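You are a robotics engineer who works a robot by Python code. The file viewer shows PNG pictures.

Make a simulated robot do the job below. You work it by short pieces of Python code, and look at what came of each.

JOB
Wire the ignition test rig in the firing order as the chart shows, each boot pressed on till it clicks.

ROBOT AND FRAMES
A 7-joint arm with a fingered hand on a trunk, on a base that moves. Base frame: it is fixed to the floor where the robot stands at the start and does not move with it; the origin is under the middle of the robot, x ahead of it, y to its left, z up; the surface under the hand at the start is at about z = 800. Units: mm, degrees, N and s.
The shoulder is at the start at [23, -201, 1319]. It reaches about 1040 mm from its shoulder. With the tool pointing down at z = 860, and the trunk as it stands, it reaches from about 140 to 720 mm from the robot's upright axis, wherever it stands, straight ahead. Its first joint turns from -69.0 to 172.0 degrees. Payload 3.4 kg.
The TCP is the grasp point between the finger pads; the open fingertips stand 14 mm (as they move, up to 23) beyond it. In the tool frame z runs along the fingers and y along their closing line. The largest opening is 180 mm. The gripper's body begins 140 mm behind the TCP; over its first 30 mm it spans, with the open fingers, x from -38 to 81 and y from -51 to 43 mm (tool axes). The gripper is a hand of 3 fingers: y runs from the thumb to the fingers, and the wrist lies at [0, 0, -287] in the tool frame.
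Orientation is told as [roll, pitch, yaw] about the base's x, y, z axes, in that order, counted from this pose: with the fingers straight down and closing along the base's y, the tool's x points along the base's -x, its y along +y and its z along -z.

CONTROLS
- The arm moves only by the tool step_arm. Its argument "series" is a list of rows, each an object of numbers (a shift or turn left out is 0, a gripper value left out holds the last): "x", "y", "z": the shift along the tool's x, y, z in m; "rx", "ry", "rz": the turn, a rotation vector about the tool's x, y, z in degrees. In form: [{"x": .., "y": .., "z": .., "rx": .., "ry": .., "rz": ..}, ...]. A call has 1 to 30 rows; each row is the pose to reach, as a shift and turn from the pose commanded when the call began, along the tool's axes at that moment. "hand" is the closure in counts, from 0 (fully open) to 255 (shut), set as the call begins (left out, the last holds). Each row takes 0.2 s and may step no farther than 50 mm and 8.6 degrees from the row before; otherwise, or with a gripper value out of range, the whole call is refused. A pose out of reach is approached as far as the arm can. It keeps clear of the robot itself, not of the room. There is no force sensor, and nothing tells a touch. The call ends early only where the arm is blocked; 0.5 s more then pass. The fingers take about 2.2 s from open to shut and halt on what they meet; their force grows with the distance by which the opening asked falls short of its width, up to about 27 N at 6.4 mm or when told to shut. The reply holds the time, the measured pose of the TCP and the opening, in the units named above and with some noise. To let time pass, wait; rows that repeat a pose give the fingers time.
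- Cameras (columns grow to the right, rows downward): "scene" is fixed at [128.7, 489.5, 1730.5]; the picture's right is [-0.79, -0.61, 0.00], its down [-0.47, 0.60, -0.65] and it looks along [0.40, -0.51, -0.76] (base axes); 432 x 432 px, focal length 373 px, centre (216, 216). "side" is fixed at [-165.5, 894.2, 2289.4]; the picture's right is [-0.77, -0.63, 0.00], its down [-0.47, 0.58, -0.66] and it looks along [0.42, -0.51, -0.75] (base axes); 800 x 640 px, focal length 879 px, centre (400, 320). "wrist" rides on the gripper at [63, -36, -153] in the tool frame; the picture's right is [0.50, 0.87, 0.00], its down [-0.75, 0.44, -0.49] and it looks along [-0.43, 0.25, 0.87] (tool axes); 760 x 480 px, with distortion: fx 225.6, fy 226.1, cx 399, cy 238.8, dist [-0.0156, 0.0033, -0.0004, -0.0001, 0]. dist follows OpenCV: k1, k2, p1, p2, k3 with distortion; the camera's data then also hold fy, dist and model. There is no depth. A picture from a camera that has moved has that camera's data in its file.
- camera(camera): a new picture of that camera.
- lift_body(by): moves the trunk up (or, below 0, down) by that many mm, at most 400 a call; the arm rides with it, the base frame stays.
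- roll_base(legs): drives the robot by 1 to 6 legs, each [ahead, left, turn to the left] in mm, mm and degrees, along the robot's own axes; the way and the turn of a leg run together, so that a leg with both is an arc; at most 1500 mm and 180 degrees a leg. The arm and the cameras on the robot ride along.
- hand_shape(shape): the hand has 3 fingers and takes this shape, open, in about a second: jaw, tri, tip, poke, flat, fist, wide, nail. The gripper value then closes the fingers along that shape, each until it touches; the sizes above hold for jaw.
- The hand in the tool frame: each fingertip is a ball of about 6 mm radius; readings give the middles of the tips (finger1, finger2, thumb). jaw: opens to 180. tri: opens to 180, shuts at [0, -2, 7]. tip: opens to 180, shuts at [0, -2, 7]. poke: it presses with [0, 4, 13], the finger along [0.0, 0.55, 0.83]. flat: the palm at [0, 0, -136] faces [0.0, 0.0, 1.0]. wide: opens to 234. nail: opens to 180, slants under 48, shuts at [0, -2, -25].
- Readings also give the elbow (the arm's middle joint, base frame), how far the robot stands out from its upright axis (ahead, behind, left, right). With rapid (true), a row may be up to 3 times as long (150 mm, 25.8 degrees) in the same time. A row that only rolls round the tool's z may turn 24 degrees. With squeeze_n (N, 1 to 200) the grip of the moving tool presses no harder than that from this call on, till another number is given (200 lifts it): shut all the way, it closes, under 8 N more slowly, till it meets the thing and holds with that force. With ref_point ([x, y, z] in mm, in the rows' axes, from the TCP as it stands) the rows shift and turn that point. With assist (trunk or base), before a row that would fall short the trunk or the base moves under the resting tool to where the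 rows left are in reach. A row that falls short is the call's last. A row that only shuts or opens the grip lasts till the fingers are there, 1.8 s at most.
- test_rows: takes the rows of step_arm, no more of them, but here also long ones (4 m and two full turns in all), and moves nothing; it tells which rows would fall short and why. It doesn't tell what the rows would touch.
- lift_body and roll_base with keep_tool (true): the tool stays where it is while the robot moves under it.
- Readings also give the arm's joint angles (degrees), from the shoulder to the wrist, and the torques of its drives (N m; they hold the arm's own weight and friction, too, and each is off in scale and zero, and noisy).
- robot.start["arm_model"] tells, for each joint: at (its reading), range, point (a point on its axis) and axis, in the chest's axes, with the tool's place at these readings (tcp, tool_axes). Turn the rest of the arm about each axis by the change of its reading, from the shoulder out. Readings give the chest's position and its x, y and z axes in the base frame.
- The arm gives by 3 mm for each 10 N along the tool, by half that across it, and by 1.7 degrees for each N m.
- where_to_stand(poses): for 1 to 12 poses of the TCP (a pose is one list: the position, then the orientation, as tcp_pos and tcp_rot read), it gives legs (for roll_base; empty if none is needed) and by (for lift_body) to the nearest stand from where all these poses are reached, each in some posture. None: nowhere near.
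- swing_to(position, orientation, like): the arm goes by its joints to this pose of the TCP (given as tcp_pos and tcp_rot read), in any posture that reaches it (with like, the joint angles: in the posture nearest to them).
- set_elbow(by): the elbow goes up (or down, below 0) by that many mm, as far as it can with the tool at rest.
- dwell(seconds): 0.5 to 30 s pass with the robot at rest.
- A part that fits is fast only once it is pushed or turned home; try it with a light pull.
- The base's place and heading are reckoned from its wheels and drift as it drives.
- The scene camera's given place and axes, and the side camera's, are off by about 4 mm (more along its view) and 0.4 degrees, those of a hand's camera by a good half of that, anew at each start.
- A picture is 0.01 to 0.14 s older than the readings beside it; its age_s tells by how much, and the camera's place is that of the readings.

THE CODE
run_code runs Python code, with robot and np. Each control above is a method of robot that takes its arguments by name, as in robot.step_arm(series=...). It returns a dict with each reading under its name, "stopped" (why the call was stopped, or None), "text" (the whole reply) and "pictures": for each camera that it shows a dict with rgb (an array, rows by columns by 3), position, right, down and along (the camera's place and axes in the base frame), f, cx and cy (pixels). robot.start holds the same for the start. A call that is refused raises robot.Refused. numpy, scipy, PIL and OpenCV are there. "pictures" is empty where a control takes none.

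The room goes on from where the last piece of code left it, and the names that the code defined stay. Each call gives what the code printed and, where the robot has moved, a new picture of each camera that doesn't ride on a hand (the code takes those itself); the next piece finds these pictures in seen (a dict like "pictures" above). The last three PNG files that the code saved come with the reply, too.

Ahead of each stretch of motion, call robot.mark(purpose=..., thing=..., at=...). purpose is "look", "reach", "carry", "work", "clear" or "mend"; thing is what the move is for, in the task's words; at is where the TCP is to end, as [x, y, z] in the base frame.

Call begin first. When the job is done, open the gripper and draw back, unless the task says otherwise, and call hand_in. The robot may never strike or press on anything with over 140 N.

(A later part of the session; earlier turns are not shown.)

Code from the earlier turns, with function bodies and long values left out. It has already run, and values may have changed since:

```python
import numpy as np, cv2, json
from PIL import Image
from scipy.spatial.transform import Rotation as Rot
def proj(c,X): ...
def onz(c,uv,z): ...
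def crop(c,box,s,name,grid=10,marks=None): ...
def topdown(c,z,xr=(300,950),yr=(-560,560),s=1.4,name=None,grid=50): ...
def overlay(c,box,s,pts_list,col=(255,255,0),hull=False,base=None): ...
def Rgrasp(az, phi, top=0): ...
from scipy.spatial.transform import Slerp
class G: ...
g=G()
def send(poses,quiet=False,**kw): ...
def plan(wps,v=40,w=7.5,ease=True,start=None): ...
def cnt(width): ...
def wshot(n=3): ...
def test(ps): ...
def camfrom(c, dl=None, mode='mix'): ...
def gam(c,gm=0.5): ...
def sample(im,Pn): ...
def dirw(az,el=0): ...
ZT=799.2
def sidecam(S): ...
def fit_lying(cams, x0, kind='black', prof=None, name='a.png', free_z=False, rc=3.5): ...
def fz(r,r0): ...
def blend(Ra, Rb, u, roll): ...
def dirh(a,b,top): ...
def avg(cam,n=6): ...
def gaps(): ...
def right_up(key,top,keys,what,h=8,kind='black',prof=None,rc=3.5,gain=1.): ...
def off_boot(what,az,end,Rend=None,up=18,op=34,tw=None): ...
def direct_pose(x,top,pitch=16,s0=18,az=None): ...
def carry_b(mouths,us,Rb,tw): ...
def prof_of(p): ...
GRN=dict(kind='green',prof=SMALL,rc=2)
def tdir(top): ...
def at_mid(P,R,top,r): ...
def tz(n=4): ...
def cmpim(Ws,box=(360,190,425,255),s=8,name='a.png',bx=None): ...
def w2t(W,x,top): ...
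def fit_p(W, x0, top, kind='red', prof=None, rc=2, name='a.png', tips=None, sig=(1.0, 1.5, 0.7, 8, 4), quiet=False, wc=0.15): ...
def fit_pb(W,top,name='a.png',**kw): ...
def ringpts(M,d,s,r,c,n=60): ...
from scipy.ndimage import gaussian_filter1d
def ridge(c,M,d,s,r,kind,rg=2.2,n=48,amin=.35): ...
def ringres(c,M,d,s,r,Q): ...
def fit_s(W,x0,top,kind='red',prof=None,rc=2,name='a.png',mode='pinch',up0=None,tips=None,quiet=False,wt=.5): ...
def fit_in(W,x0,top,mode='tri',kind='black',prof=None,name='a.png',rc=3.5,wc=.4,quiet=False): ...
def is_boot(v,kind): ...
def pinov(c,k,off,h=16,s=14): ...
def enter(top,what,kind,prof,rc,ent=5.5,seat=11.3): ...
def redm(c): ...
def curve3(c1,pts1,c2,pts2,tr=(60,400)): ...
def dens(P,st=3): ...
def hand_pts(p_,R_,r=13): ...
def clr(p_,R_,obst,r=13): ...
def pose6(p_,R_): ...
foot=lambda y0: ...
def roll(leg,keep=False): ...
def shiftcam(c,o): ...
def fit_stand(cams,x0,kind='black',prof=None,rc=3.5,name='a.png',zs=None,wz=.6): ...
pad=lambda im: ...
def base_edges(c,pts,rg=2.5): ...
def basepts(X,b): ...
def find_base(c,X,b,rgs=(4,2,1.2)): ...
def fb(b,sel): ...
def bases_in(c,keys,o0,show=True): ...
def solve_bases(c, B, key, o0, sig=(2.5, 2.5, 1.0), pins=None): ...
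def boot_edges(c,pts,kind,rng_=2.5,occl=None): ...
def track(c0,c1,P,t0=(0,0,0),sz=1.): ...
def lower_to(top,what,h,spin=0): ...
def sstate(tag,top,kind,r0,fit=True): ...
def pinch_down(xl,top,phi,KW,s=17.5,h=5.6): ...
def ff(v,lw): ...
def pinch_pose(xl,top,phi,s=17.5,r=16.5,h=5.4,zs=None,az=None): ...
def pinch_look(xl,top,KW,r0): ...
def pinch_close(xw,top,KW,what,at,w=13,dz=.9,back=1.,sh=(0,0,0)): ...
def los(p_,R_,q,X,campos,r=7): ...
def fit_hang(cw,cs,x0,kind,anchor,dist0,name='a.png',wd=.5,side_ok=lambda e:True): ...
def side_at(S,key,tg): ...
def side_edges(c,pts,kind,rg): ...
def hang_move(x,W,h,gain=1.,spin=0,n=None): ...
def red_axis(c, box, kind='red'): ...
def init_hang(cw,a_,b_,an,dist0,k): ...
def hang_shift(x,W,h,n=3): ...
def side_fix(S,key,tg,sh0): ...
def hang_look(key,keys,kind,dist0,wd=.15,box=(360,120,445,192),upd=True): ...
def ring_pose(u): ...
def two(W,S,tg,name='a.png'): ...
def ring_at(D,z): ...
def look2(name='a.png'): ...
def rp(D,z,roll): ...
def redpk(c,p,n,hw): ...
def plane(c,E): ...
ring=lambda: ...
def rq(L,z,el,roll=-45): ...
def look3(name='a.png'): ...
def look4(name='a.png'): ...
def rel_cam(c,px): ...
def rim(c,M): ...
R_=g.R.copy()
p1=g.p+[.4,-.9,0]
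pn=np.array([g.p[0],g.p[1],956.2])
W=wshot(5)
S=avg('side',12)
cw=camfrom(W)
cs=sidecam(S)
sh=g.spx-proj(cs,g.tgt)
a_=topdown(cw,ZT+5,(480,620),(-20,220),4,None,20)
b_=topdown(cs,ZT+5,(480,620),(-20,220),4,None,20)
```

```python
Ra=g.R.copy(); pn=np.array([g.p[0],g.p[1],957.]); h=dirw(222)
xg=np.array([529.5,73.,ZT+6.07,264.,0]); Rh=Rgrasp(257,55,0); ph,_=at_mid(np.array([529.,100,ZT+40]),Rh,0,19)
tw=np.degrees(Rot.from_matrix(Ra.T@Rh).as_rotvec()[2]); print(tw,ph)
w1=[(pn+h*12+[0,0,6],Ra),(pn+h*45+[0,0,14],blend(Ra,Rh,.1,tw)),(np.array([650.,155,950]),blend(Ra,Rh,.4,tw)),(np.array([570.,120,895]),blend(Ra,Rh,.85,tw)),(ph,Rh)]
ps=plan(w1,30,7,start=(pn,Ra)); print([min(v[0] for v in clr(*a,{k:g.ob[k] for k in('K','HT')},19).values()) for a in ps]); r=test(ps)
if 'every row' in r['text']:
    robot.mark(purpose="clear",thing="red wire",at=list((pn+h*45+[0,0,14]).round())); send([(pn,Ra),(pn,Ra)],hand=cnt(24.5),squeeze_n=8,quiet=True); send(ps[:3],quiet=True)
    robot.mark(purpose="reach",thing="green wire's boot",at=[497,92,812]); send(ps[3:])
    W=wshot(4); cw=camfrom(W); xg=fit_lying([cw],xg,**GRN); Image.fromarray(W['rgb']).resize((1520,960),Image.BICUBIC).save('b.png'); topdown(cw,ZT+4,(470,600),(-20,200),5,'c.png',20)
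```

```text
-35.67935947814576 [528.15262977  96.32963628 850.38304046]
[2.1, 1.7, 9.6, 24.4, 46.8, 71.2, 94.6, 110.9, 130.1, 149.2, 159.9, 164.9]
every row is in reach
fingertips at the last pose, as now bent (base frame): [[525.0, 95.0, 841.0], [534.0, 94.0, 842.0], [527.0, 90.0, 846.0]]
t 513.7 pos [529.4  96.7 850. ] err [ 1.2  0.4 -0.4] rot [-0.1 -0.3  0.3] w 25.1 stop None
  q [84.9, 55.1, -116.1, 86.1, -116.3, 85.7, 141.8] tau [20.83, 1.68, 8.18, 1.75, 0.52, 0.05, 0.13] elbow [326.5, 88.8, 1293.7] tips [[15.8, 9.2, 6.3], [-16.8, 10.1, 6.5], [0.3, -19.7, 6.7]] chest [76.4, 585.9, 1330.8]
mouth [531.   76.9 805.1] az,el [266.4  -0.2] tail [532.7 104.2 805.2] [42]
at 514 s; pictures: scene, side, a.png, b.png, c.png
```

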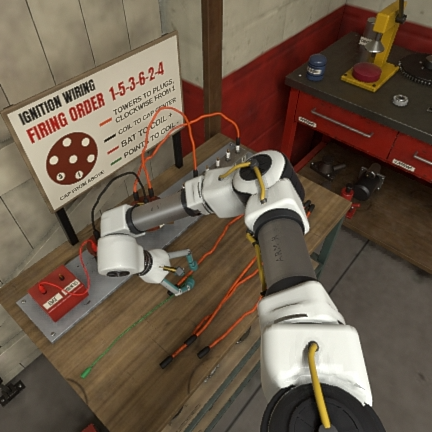

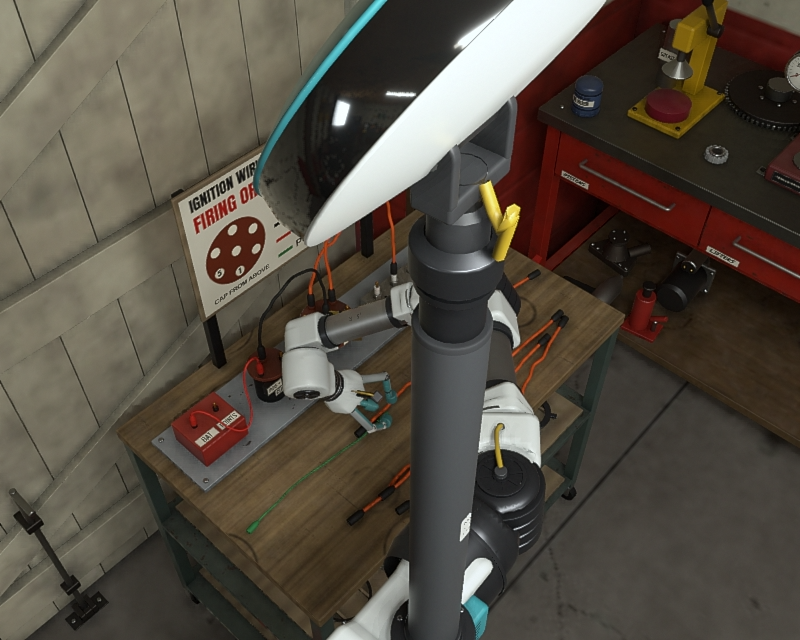

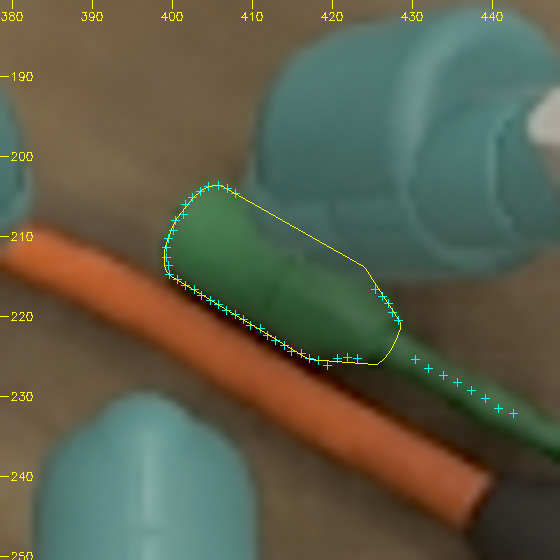

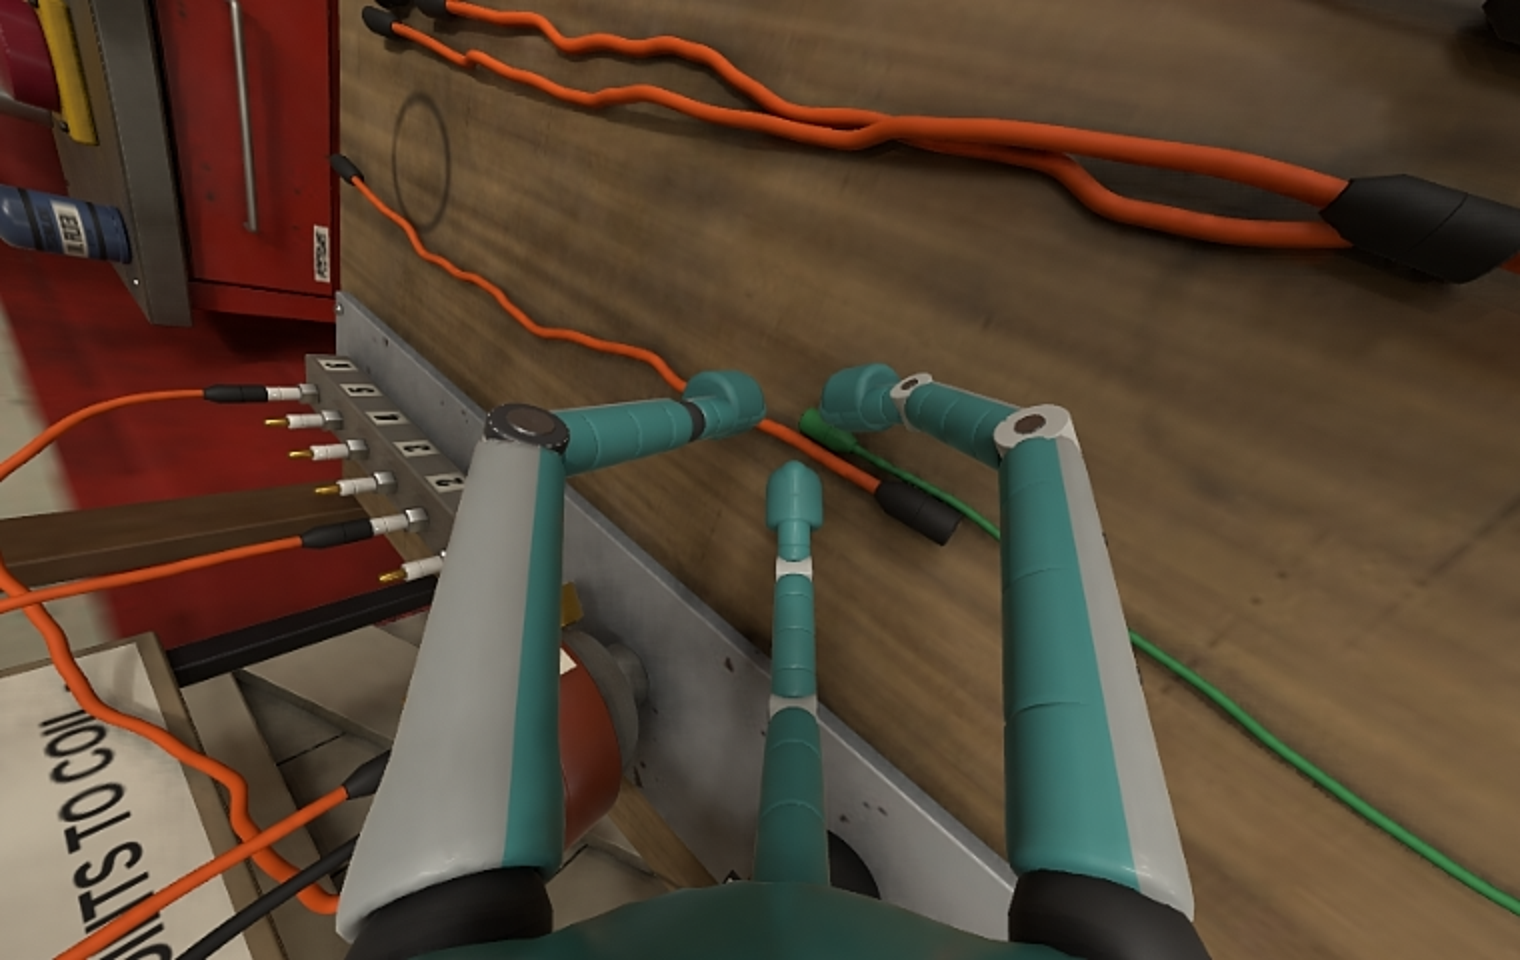

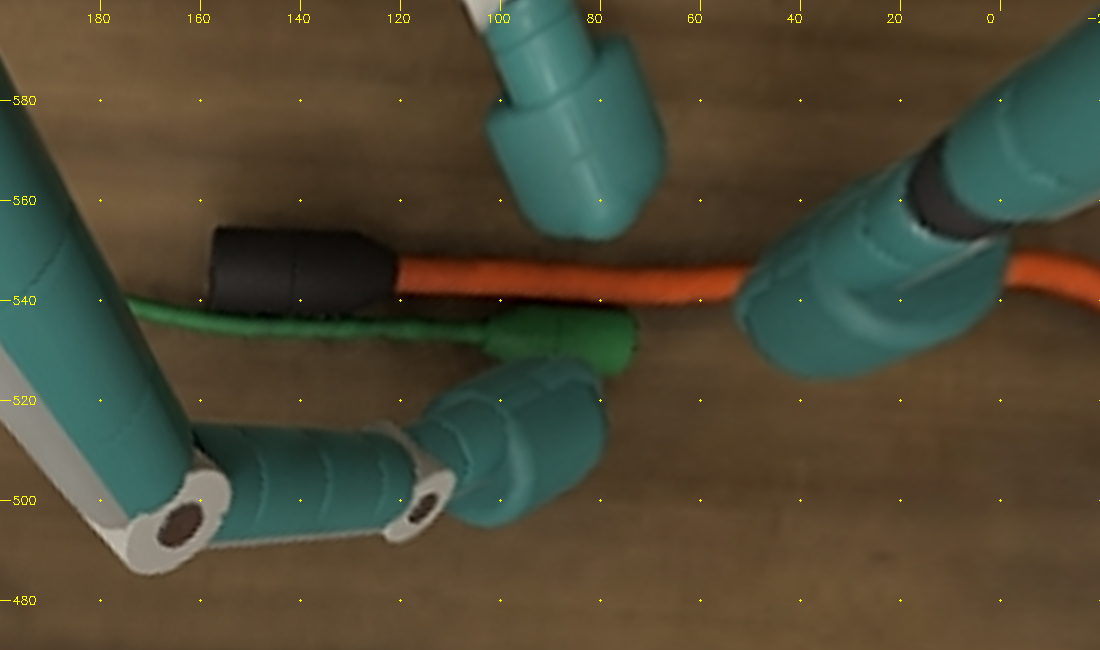

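```python
eo=(W['tp']-W['cp'])/2; P0=np.array([529.,97.5,ZT+14.3])-eo; u_=dirw(173)
pp=lambda P,phi=55,az=257:at_mid(P,Rgrasp(az,phi,0),0,19)
ps=[pp(P0+[0,0,17]),pp(P0+[0,0,6]),pp(P0+[0,0,1]+u_*1.5),pp(P0+u_*7),pp(P0+u_*15),pp(P0+u_*24-[0,0,.5],54,255),pp(P0+u_*33-[0,0,2],53,253),pp(P0+u_*40-[0,0,3],52,251),pp(P0+u_*42-[0,0,3],51,250),pp(P0+u_*38.5-[0,0,1],49,250)]
r=test(ps)
if 'every row' in r['text']:
    send(ps); W=wshot(4); cw=camfrom(W); topdown(cw,ZT+5,(460,590),(-20,200),5,'c.png',20); crop(gam(W,.8),(330,160,480,280),8,'b.png')
```

```text
every row is in reach
fingertips at the last pose, as now bent (base frame): [[476.0, 108.0, 812.0], [507.0, 97.0, 812.0], [484.0, 83.0, 831.0]]
t 516.2 pos [490.1 100.9 824.9] err [0.8 1.3 0.7] rot [ 0.1 -0.1  0.2] w 24.5 stop None
  q [80.0, 51.6, -116.5, 84.1, -116.6, 90.2, 151.6] tau [20.85, 1.26, 7.35, 2.34, 0.91, 0.0, 0.09] elbow [337.7, 104.4, 1269.9] tips [[15.8, 9.2, 6.3], [-14.3, 9.1, 7.0], [0.3, -19.7, 6.7]] chest [76.0, 586.2, 1330.9]
at 516 s; pictures: scene, side, c.png, b.png
```

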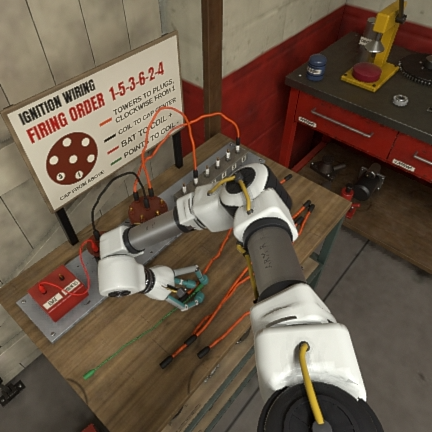

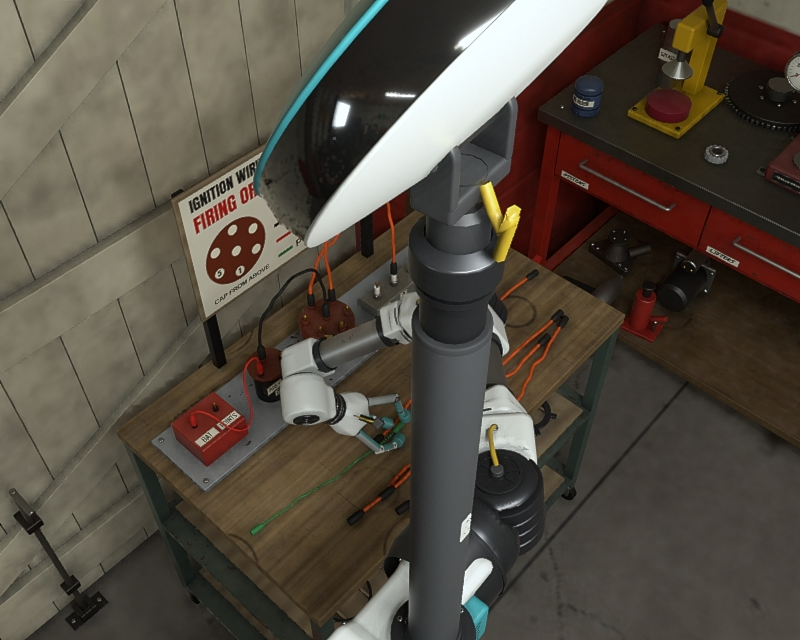

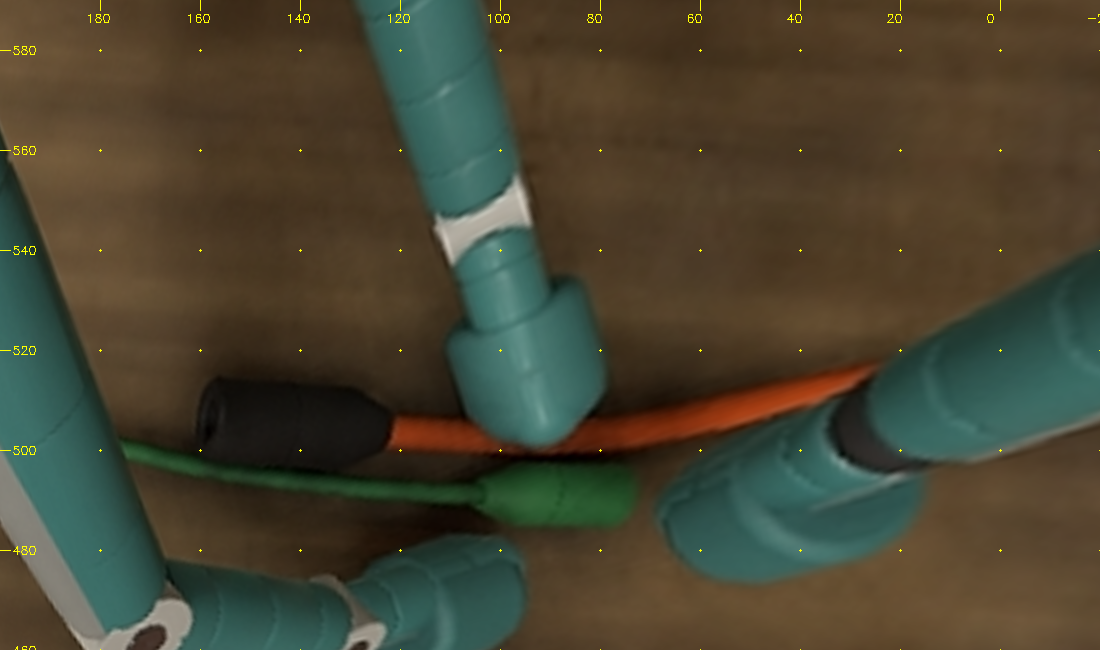

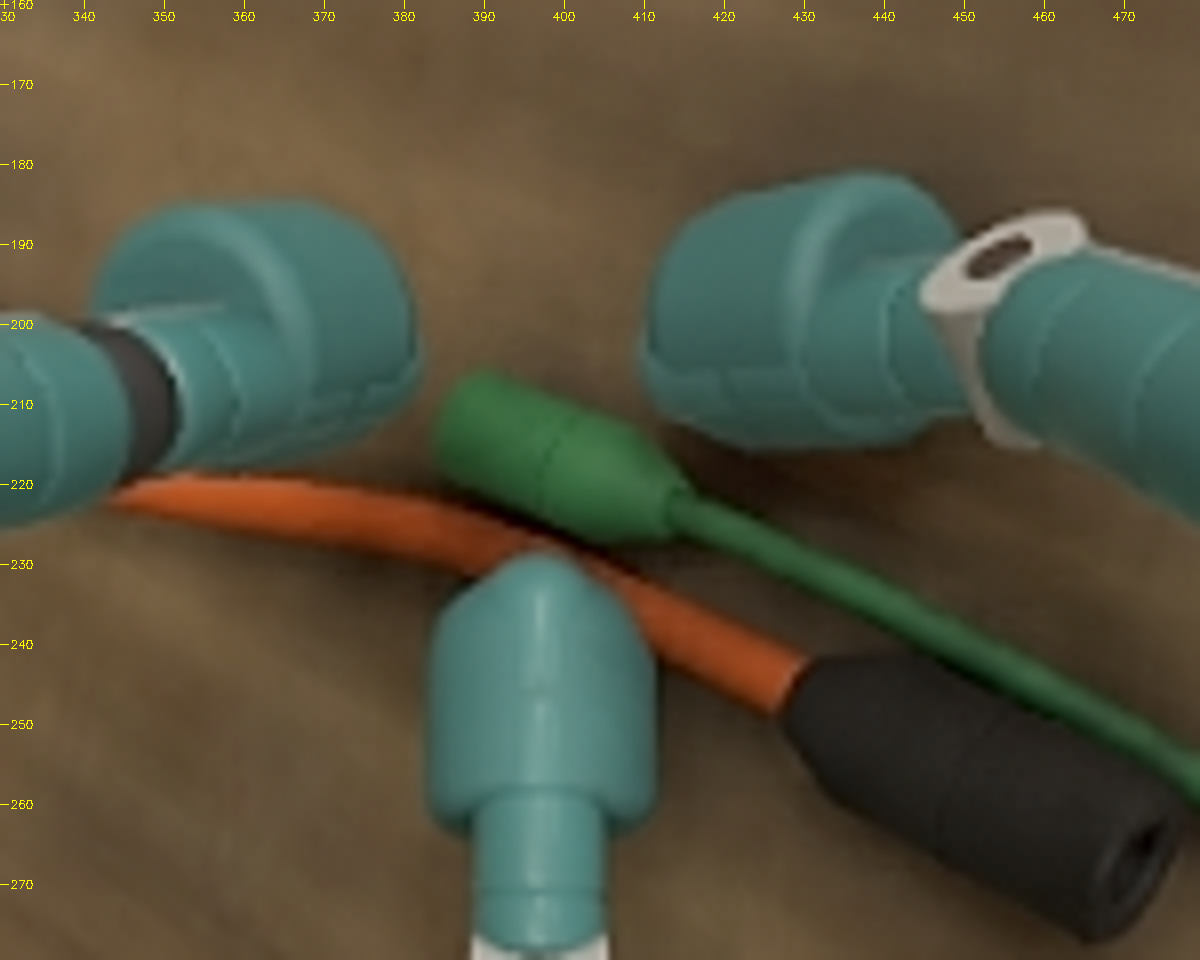

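```python
eo=(W['tp']-W['cp'])/2; xg=fit_lying([cw],np.array([491.,74,ZT+6.07,268,0]),**GRN); z=ZT-eo[2]
robot.mark(purpose="mend",thing="orange lead",at=[548,140,825])
pts=[(499,108,15.5,55,258),(505.5,124,15,59,265),(506.5,141,13.6,61,269),(512,145,13,62,270),(526,145,13,62,270),(540,144,13,62,270),(549,143,13,62,270),(546,141,20,61,270),(535,130,29,58,269)]
ps=[pp(np.array([a,b,z+c]),ph_,az_) for a,b,c,ph_,az_ in pts]
pgr=pinch_pose(xg,0,44,s=16.5,r=15.5,h=5.4); ps2=[pp(np.array([512,110,z+30]),52,268),(pgr[0]+[2,5,16],Rgrasp(xg[3],47,0)),(pgr[0]+[0,1,9],pgr[1])]
r=test(ps+ps2)
if 'every row' in r['text']:
    send(ps,quiet=True); robot.mark(purpose="reach",thing="green wire's boot",at=list(pgr[0].round())); send(ps2,hand=cnt(18.5)); W=wshot(4); cw=camfrom(W); topdown(cw,ZT+5,(400,590),(-40,200),4,'c.png',20); xg=fit_lying([cw],xg,**GRN)
```

```text
mouth [490.9  77.3 804.7] az,el [269.3  -0.6] tail [491.2 104.7 804.9] [63]
every row is in reach
fingertips at the last pose, as now bent (base frame): [[476.0, 98.0, 812.0], [507.0, 98.0, 812.0], [492.0, 78.0, 832.0]]
Traceback (most recent call last):
  File "code286", line 8, in <module>
    send(ps,quiet=True); robot.mark(purpose="reach",thing="green wire's boot",at=list(pgr[0].round())); send(ps2,hand=cnt(18.5)); W=wshot(4); cw=camfrom(W); topdown(cw,ZT+5,(400,590),(-40,200),4,'c.png',20); xg=fit_lying([cw],xg,**GRN)
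    ~~~~^^^^^^^^^^^^^^^
  File "code11", line 20, in send
    ps=poses[i:i+30]; r=robot.step_arm(series=rows_for(ps),**kw); g.last=r
                        ~~~~~~~~~~~~~~^^^^^^^^^^^^^^^^^^^^^^^^^^
Refused: row 1 steps farther than a row can; nothing moved
at 516 s; pictures: scene, side, a.png
```

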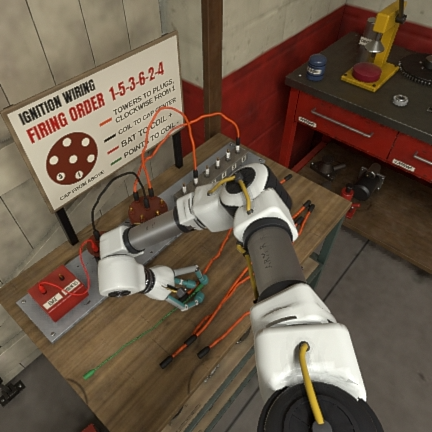

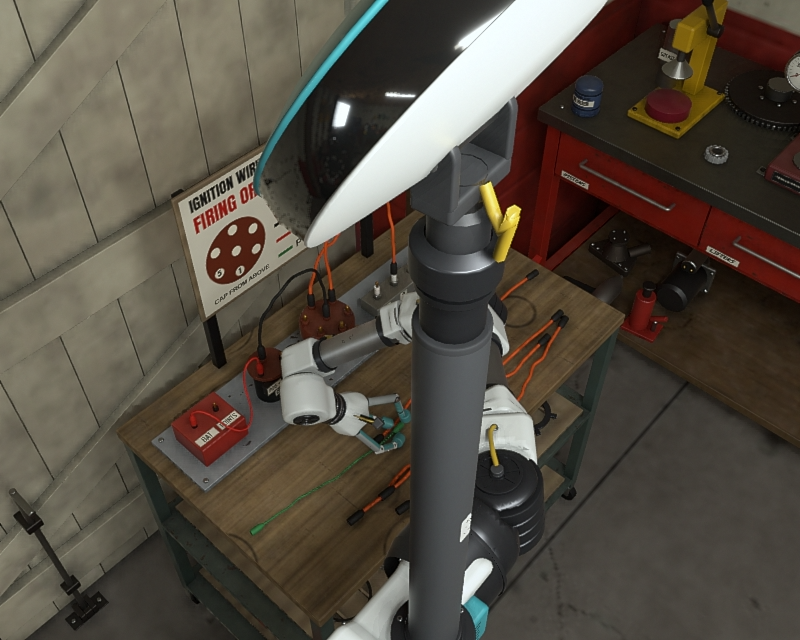

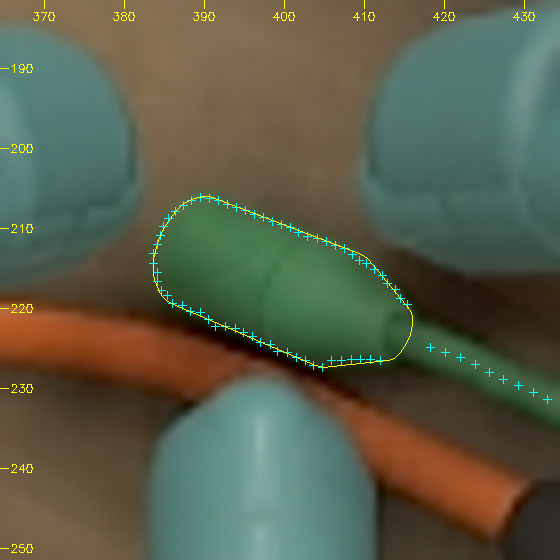

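```python
pts=[(496,104,16,53,255),(501,113,17.5,57,260),(505.5,127,17,60,265),(507,142,15.5,61,269),(513,145,15,62,270),(527,145,14.5,62,270),(541,144,14,62,270),(550,143,14,62,270),(546,141,22,61,270),(535,130,30,57,269)]
ps=[pp(np.array([a,b,z+c]),ph_,az_) for a,b,c,ph_,az_ in pts]
send(ps,quiet=True); robot.mark(purpose="reach",thing="green wire's boot",at=list(pgr[0].round())); send(ps2,hand=cnt(18.5)); W=wshot(4); cw=camfrom(W); topdown(cw,ZT+5,(400,590),(-40,200),4,'c.png',20); xg=fit_lying([cw],xg,**GRN)
```

```text
t 520.0 pos [491.7  97.  826. ] err [0.6 1.3 2. ] rot [ 0.2 -0.   0.2] w 19.4 stop None
  q [82.2, 52.2, -122.4, 95.4, -129.5, 89.7, 148.3] tau [20.74, 2.13, 7.52, 1.98, 0.63, 0.12, 0.02] elbow [337.7, 99.1, 1277.1] tips [[12.4, 7.6, 7.2], [-12.8, 6.7, 6.9], [0.5, -14.3, 7.5]] chest [76.2, 584.8, 1329.5]
mouth [489.8  76.6 804.6] az,el [268.4  -0.4] tail [490.6 104.  804.8] [50]
at 520 s; pictures: scene, side, c.png, a.png
```

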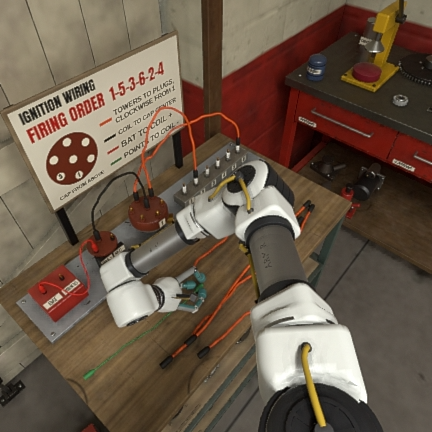

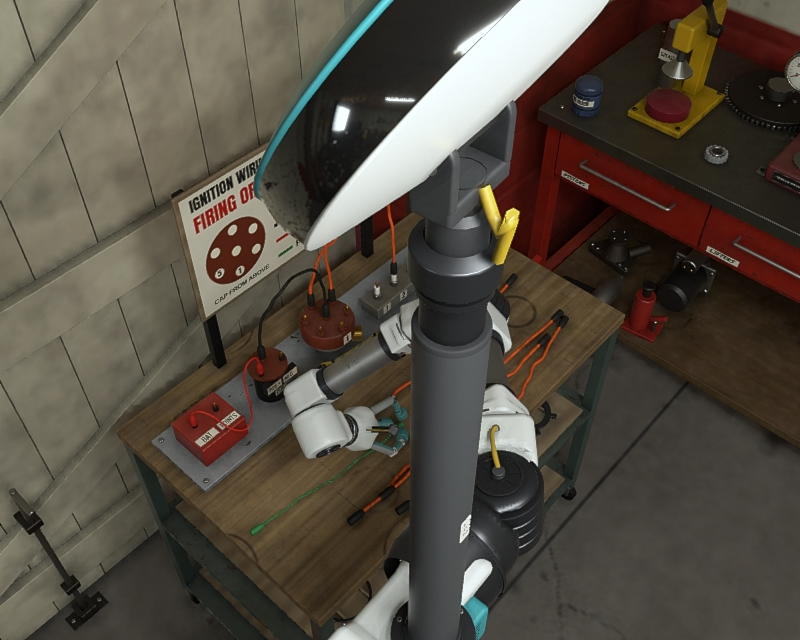

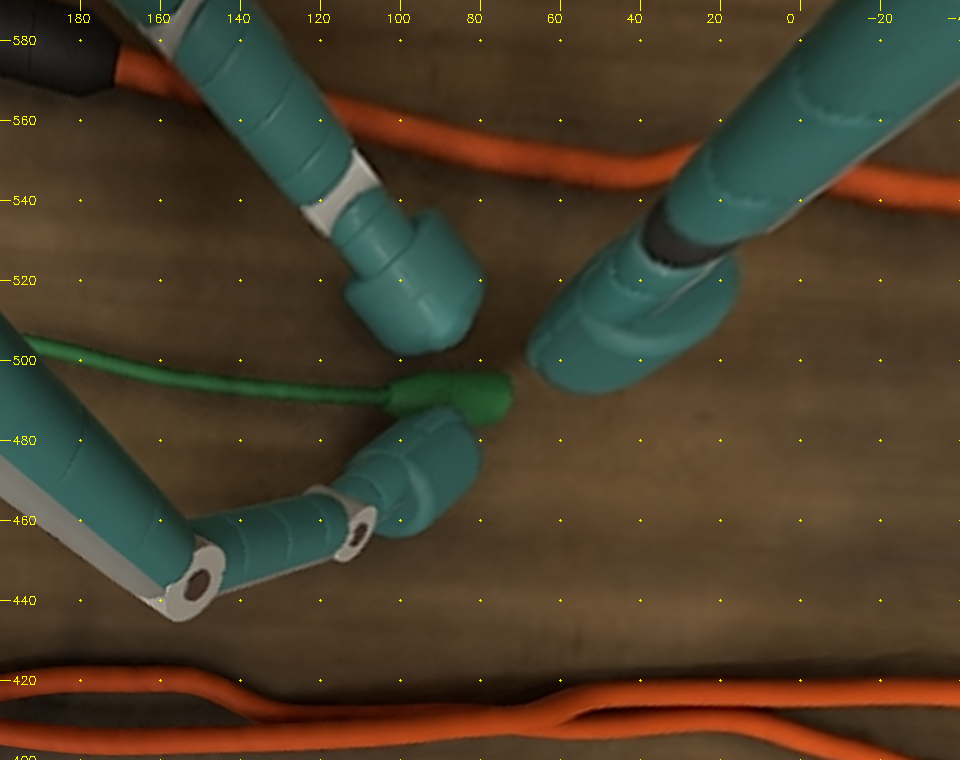

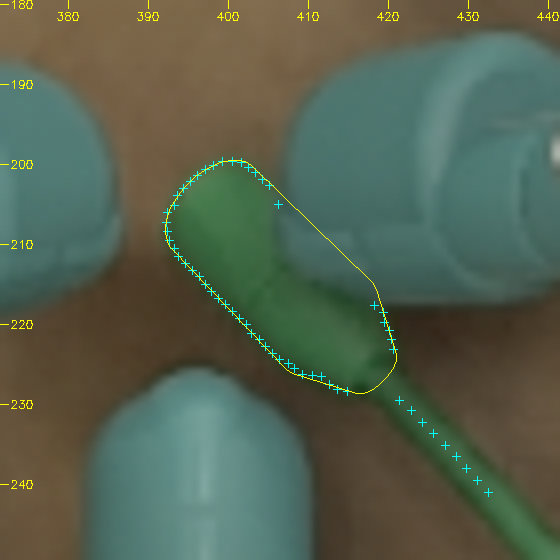

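```python
eo=(W['tp']-W['cp'])/2; pgr=pinch_pose(xg,0,44,s=16.5,r=14.8,h=5.4); pg=pgr[0]-eo*[1,1,.5]; r0=g.last
send([(pg+[0,0,z],pgr[1]) for z in (6,3,1,0)]); xg=pinch_look(xg,0,GRN,r0)
P=np.array([onz(cw,redpk(dict(cw,rgb=cw['rgb']),proj(cw,[x_,y_,ZT+3.5]),(0.45,-.9),8),ZT+3.5) for x_,y_ in ((556,100),(553,85),(551,70),(549,55),(547,40))]); print(P.round(1))
```

```text
t 521.3 pos [491.5  94.2 815.5] err [1.5 0.9 1.2] rot [-0.  -0.3  0.1] w 18.7 stop None
  q [80.9, 51.5, -122.2, 93.8, -129.6, 89.3, 149.2] tau [18.46, 2.36, 6.59, 2.06, 0.62, -0.2, 0.06] elbow [341.9, 105.0, 1268.3] tips [[13.1, 5.6, 6.7], [-12.9, 6.6, 6.8], [0.5, -14.3, 7.5]] chest [76.5, 587.3, 1329.9]
mouth [490.   76.7 804.2] az,el [268.4  -0.6] tail [490.8 104.1 804.5] [49]
F [0.4 1.2 3.4] err [1.5 0.9 1.2] in tool [ 0.3 -4.2 19.7 43.4  0. ] tips: s [16.1 16.8  1.9] side [-12.8  13.2  -0.2] up [ 1.8  1.  15.7] z [ 7.5  6.9 21.4]
[[559.2 100.4 802.7]
 [555.3  85.2 802.7]
 [552.2  70.1 802.7]
 [549.9  55.  802.7]
 [548.1  40.  802.7]]
at 521 s; pictures: scene, side, a.png, b.png
```

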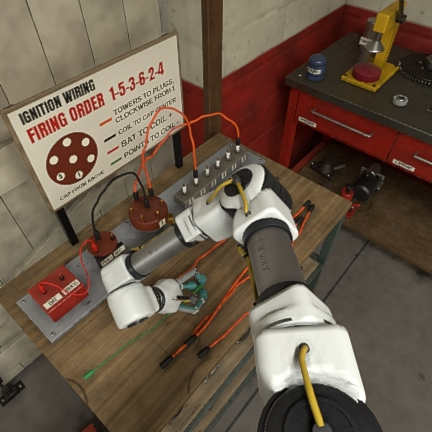

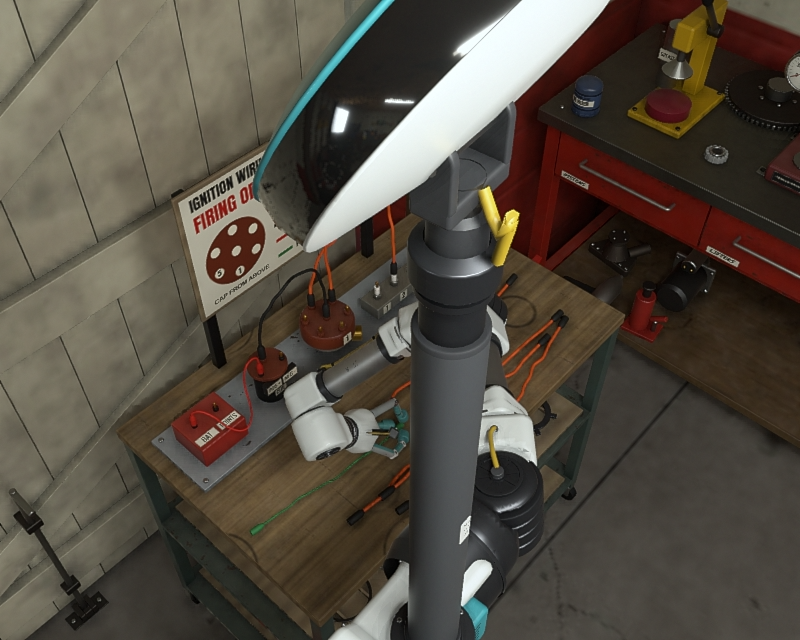

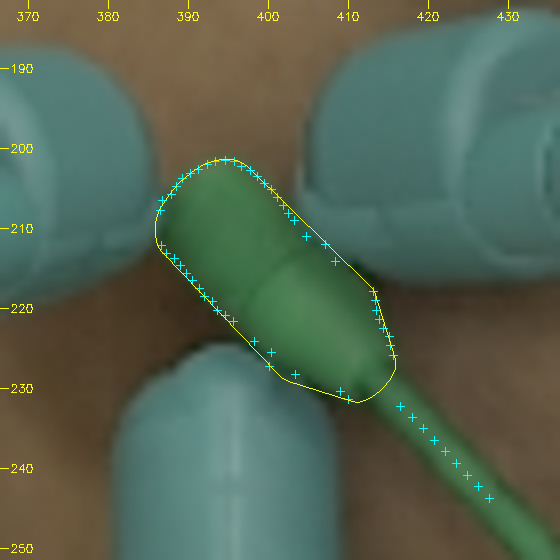

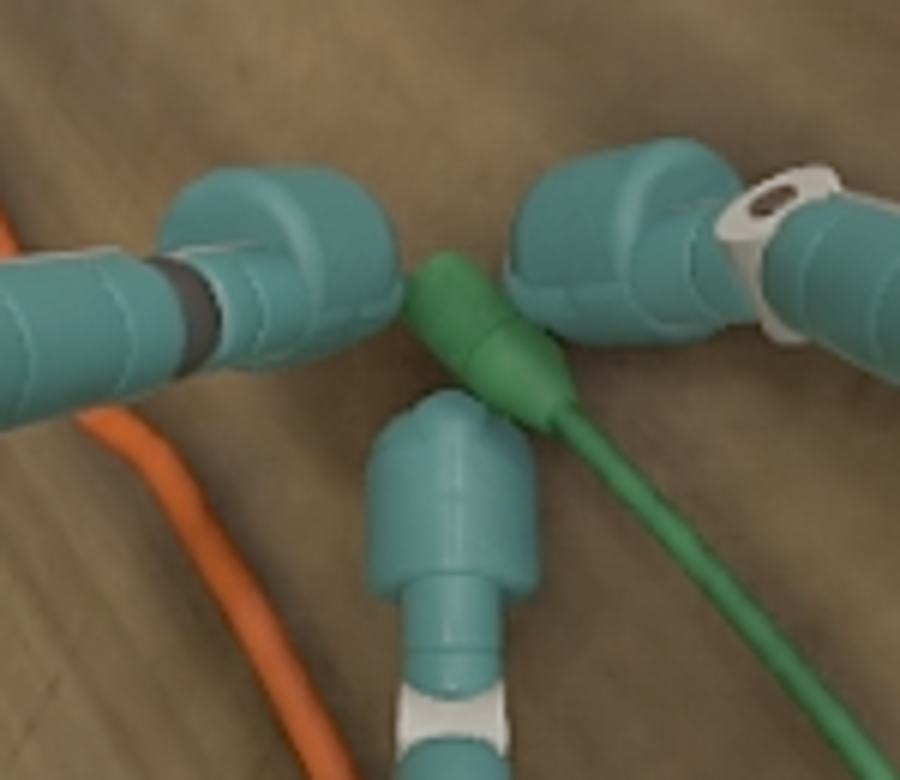

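```python
p0=g.p.copy(); R_=g.R.copy(); g.top=0
send([(p0+[0,0,z],R_) for z in (.3,.1,-.4,-.9,-.9)],hand=cnt(13),squeeze_n=4,quiet=True)
Wp=wshot(2); tp0=g.last['fingertips']; x=fit_lying([camfrom(Wp)],xg,name=None,**GRN); g.b0=w2t(Wp,x,0); print(g.b0.round(1),tp0,g.last['gripper_width'])
p0=g.p.copy(); Rs=Rgrasp(259.5,44,0); Mt,dt=g.b0[:3],dirh(g.b0[3],g.b0[4],0); st=Mt-dt*16.5; Pc=np.array([553.8,78,ZT+7+6.07]); pe=Pc+[0,0,5]-Rs@st-eo
robot.mark(purpose="carry",thing="green wire's boot",at=list((pe-[0,0,10]).round())); Sf=Slerp([0,1],Rot.from_matrix([R_,Rs]))
ps=[(p0+[0,0,3],R_),(p0+[.5,0,7.5],R_)]+[(np.r_[(p0+(pe-p0)*u)[:2],pe[2]+dz],Sf(u).as_matrix()) for u,dz in ((.1,0),(.3,2.5),(.55,3),(.8,2),(.95,.7),(1,0))]
send(ps); W=wshot(3); cw=camfrom(W); g.mode='pinch'; g.up0=1.5; i2=fit_s(W,g.b0,0,'green',up0=1.5,name='a.png'); crop(gam(W,.8),(330,160,480,290),7,'b.png'); print(g.last['fingertips'],g.last['gripper_width'])
```

```text
mouth [491.   76.8 804.5] az,el [270.4  -0.9] tail [490.8 104.2 804.9] [37]
[-0.5 -4.5 19.5 43.  -2. ] [[12.0, 4.7, 7.4], [-11.0, 4.9, 7.4], [-0.5, -12.2, 8.8]] 11.9
t 525.2 pos [554.5  79.9 826.1] err [ 0.9  1.9 -0.2] rot [ 0.  -0.3 -0.2] w 12.0 stop None
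  q [80.5, 45.6, -118.0, 75.7, -121.5, 88.7, 142.4] tau [24.04, 2.78, 7.33, 1.41, 0.32, 0.22, 0.14] elbow [368.2, 133.2, 1262.2] tips [[11.9, 7.0, 8.0], [-12.3, 6.8, 6.4], [-0.5, -12.2, 8.8]] chest [77.3, 586.9, 1329.0]
M [-1.43 -2.87 20.6 ] p,y [46.4 -4.9] sd [0.2 0.2 0.6 0.9 0.4] n 34 15 6 rms 0.26 s [16.9 15.8  1.5] dist [12.2 12.8 15. ] up [ 2.3  3.6 15. ]
[[11.9, 7.0, 8.0], [-12.3, 6.8, 6.4], [-0.5, -12.2, 8.8]] 12.0
at 525 s; pictures: scene, side, a.png, b.png
```

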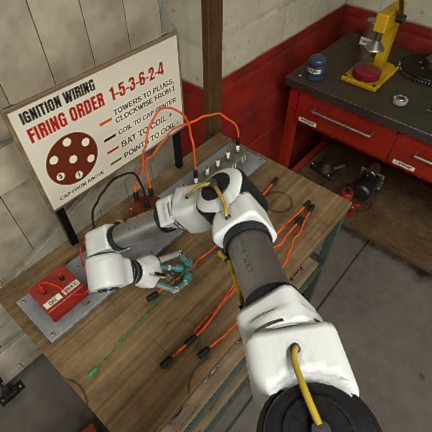

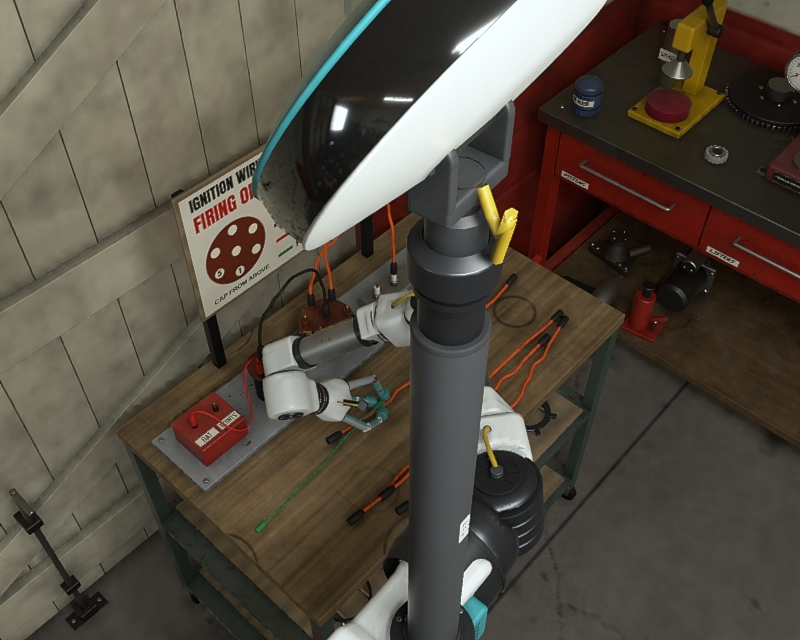

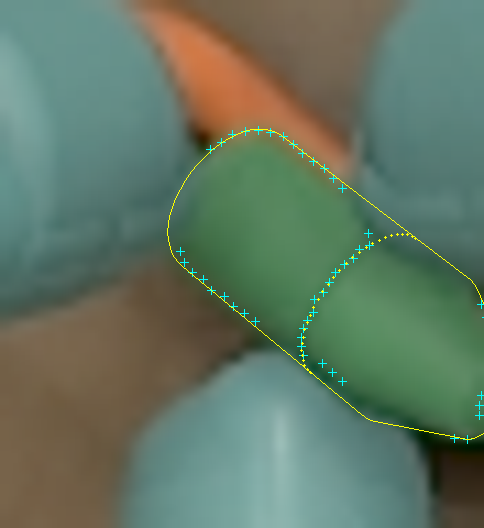

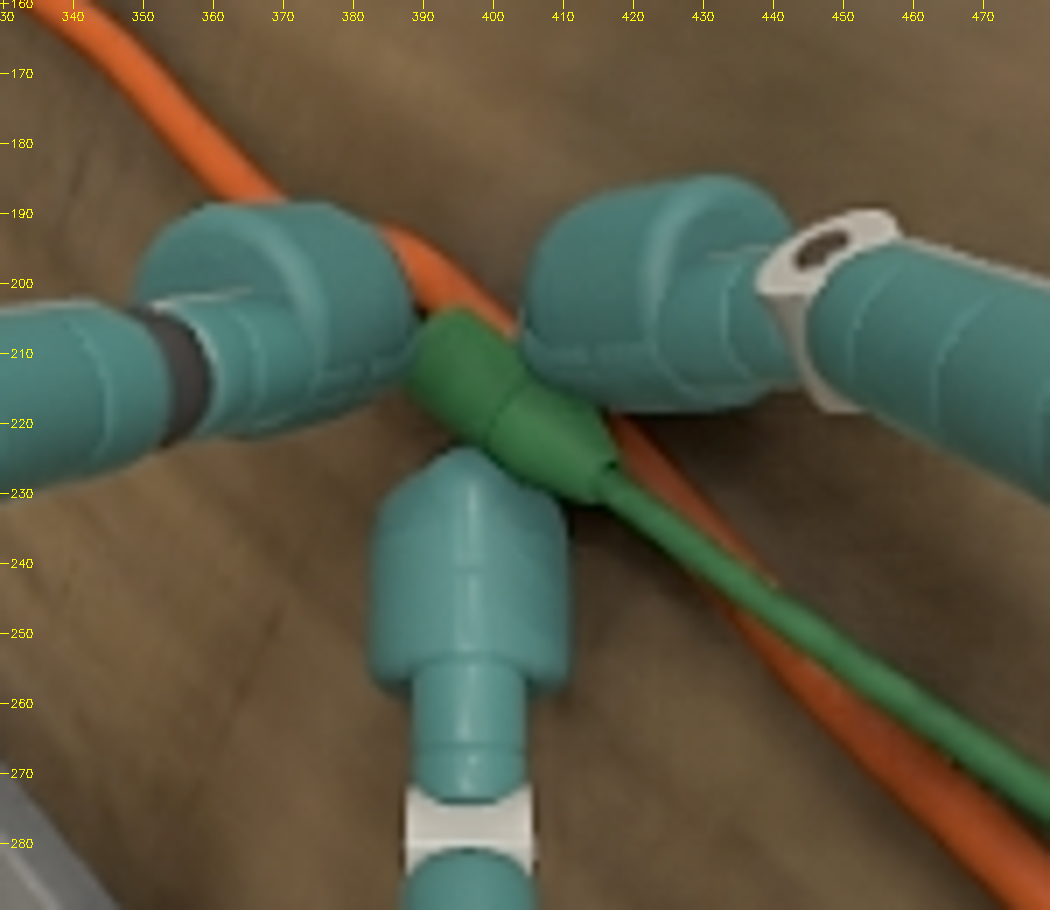

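```python
def orange_pk(c,p,n,hw):
    t=np.arange(-hw,hw+.01,.1); v=sample(c['rgb'].astype(np.float32),np.array(p)+t[:,None]*np.array(n)); y=(v[:,0]-v[:,2])/(v.sum(1)+20); y=gaussian_filter1d(y,4); th=(y.max()+max(y[0],y[-1]))/2; i=np.where(y>th)[0]; return np.array(p)+np.array(n)*(t[i[0]]+t[i[-1]])/2,t[i[-1]]-t[i[0]]
pts=[]
for y_ in (48,52,56,118,124,130,136,142):
    x_=np.interp(y_,[40,55,70,85,100,150],[548.1,549.9,552.2,555.3,559.2,571]); q=proj(cw,[x_,y_,ZT+3.5]); q2=proj(cw,[x_+.2,y_+1,ZT+3.5]); u=(q2-q)/np.linalg.norm(q2-q); e,w_=orange_pk(cw,q,(-u[1],u[0]),8 if y_<80 else 10); pts.append(e); print(y_,onz(cw,e,ZT+3.5).round(1),round(w_,1))
pm=(W['tp']+W['cp'])/2; Mw=pm+W['tR']@g.M; dw=W['tR']@g.d; print('boot',Mw.round(1),dw.round(3),'station',(Mw-dw*16.5).round(1))
old=[[x_,y_,ZT+3.5] for y_,x_ in zip([40,55,70,85,100],[548.1,549.9,552.2,555.3,559.2])]
Image.fromarray(overlay(cw,(340,160,480,300),7,[old],base=crop(gam(W,.8),(340,160,480,300),7,None,marks=np.array(pts)))).save('a.png')
```

```text
48 [548.2  48.5 802.7] 7.2
52 [548.4  52.6 802.7] 6.8
56 [547.7  57.1 802.7] 3.8
118 [565.2 117.5 802.7] 5.6
124 [565.8 123.7 802.7] 7.3
130 [566.3 130.  802.7] 9.2
136 [567.1 136.2 802.7] 10.1
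142 [567.9 142.3 802.7] 11.2
boot [552.4  62.2 813.9] [-0.101 -0.994  0.04 ] station [554.1  78.6 813.2]
at 525 s; pictures: a.png
```

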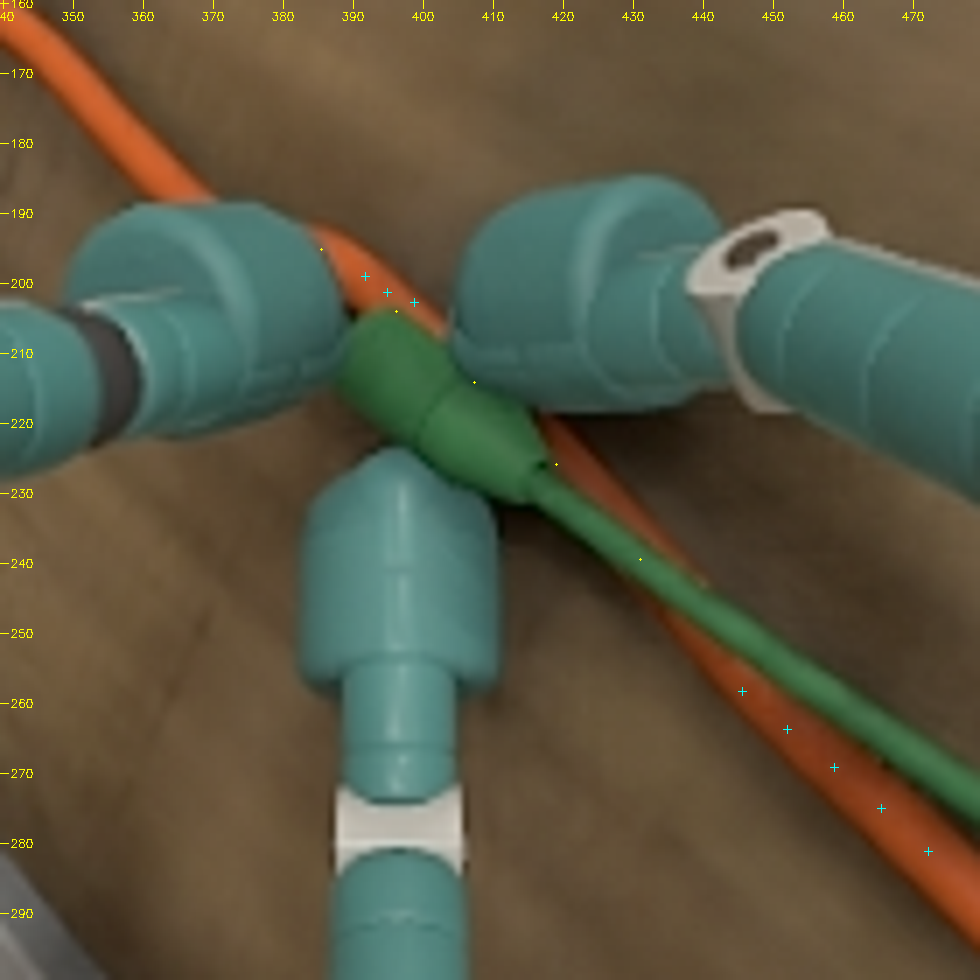

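```python
Pm=g.p+g.R@np.array([0,6.8,7.]); print(Pm[2]-ZT); r0=g.last; eo=(W['tp']-W['cp'])/2
robot.mark(purpose="reach",thing="green wire's boot",at=list((g.p-[2,0,10]).round()))
zend=ZT+8.7-eo[2]; bk=-dirw(259)
ps=[at_mid(np.r_[(Pm+[-1.8,0,0]+bk*b)[:2],Pm[2]+(zend-Pm[2])*u],Rgrasp(az_,ph_,0),0,13.6) for u,ph_,az_,b in ((0,44,259,0),(.22,43.5,258.5,0),(.48,42,258.5,.2),(.75,39.5,258.5,.6),(.95,37,258.5,1),(1.05,36,258.5,1.2))]
send(ps); print('F',fz(g.last,r0).round(1)); W=wshot(3); g.mode='tri'; x0=g.bx+[0,-4,-3,-9,2]; i2=fit_s(W,x0,0,'green',mode='tri',name='a.png'); print(gaps(),g.last['gripper_width']); crop(gam(W,.8),(330,160,480,290),7,'b.png')
```

```text
17.30654207053408
t 527.0 pos [553.4  79.9 817. ] err [ 1.  -0.6 -0.2] rot [ 0.2 -0.1  0. ] w 13.6 stop None
  q [77.3, 39.2, -119.6, 69.5, -123.5, 93.0, 145.1] tau [23.84, 1.66, 6.73, 0.98, 0.4, 0.1, 0.12] elbow [388.3, 167.8, 1241.2] tips [[12.4, 6.0, 6.9], [-11.6, 5.7, 7.4], [0.0, -14.5, 6.9]] chest [77.3, 587.1, 1329.0]
F [0.1 0.5 1. ]
M [-0.79 -7.1  19.11] p,y [36.1 -3. ] sd [0.2 0.2 0.5 0.8 0.4] n 37 14 7 rms 0.27 s [18.3 16.4  5.5] dist [12.7 12.2 13.2] up [-3.4 -3.4 13.2]
[148. 109. 103.] 13.6
at 528 s; pictures: scene, side, a.png, b.png
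```

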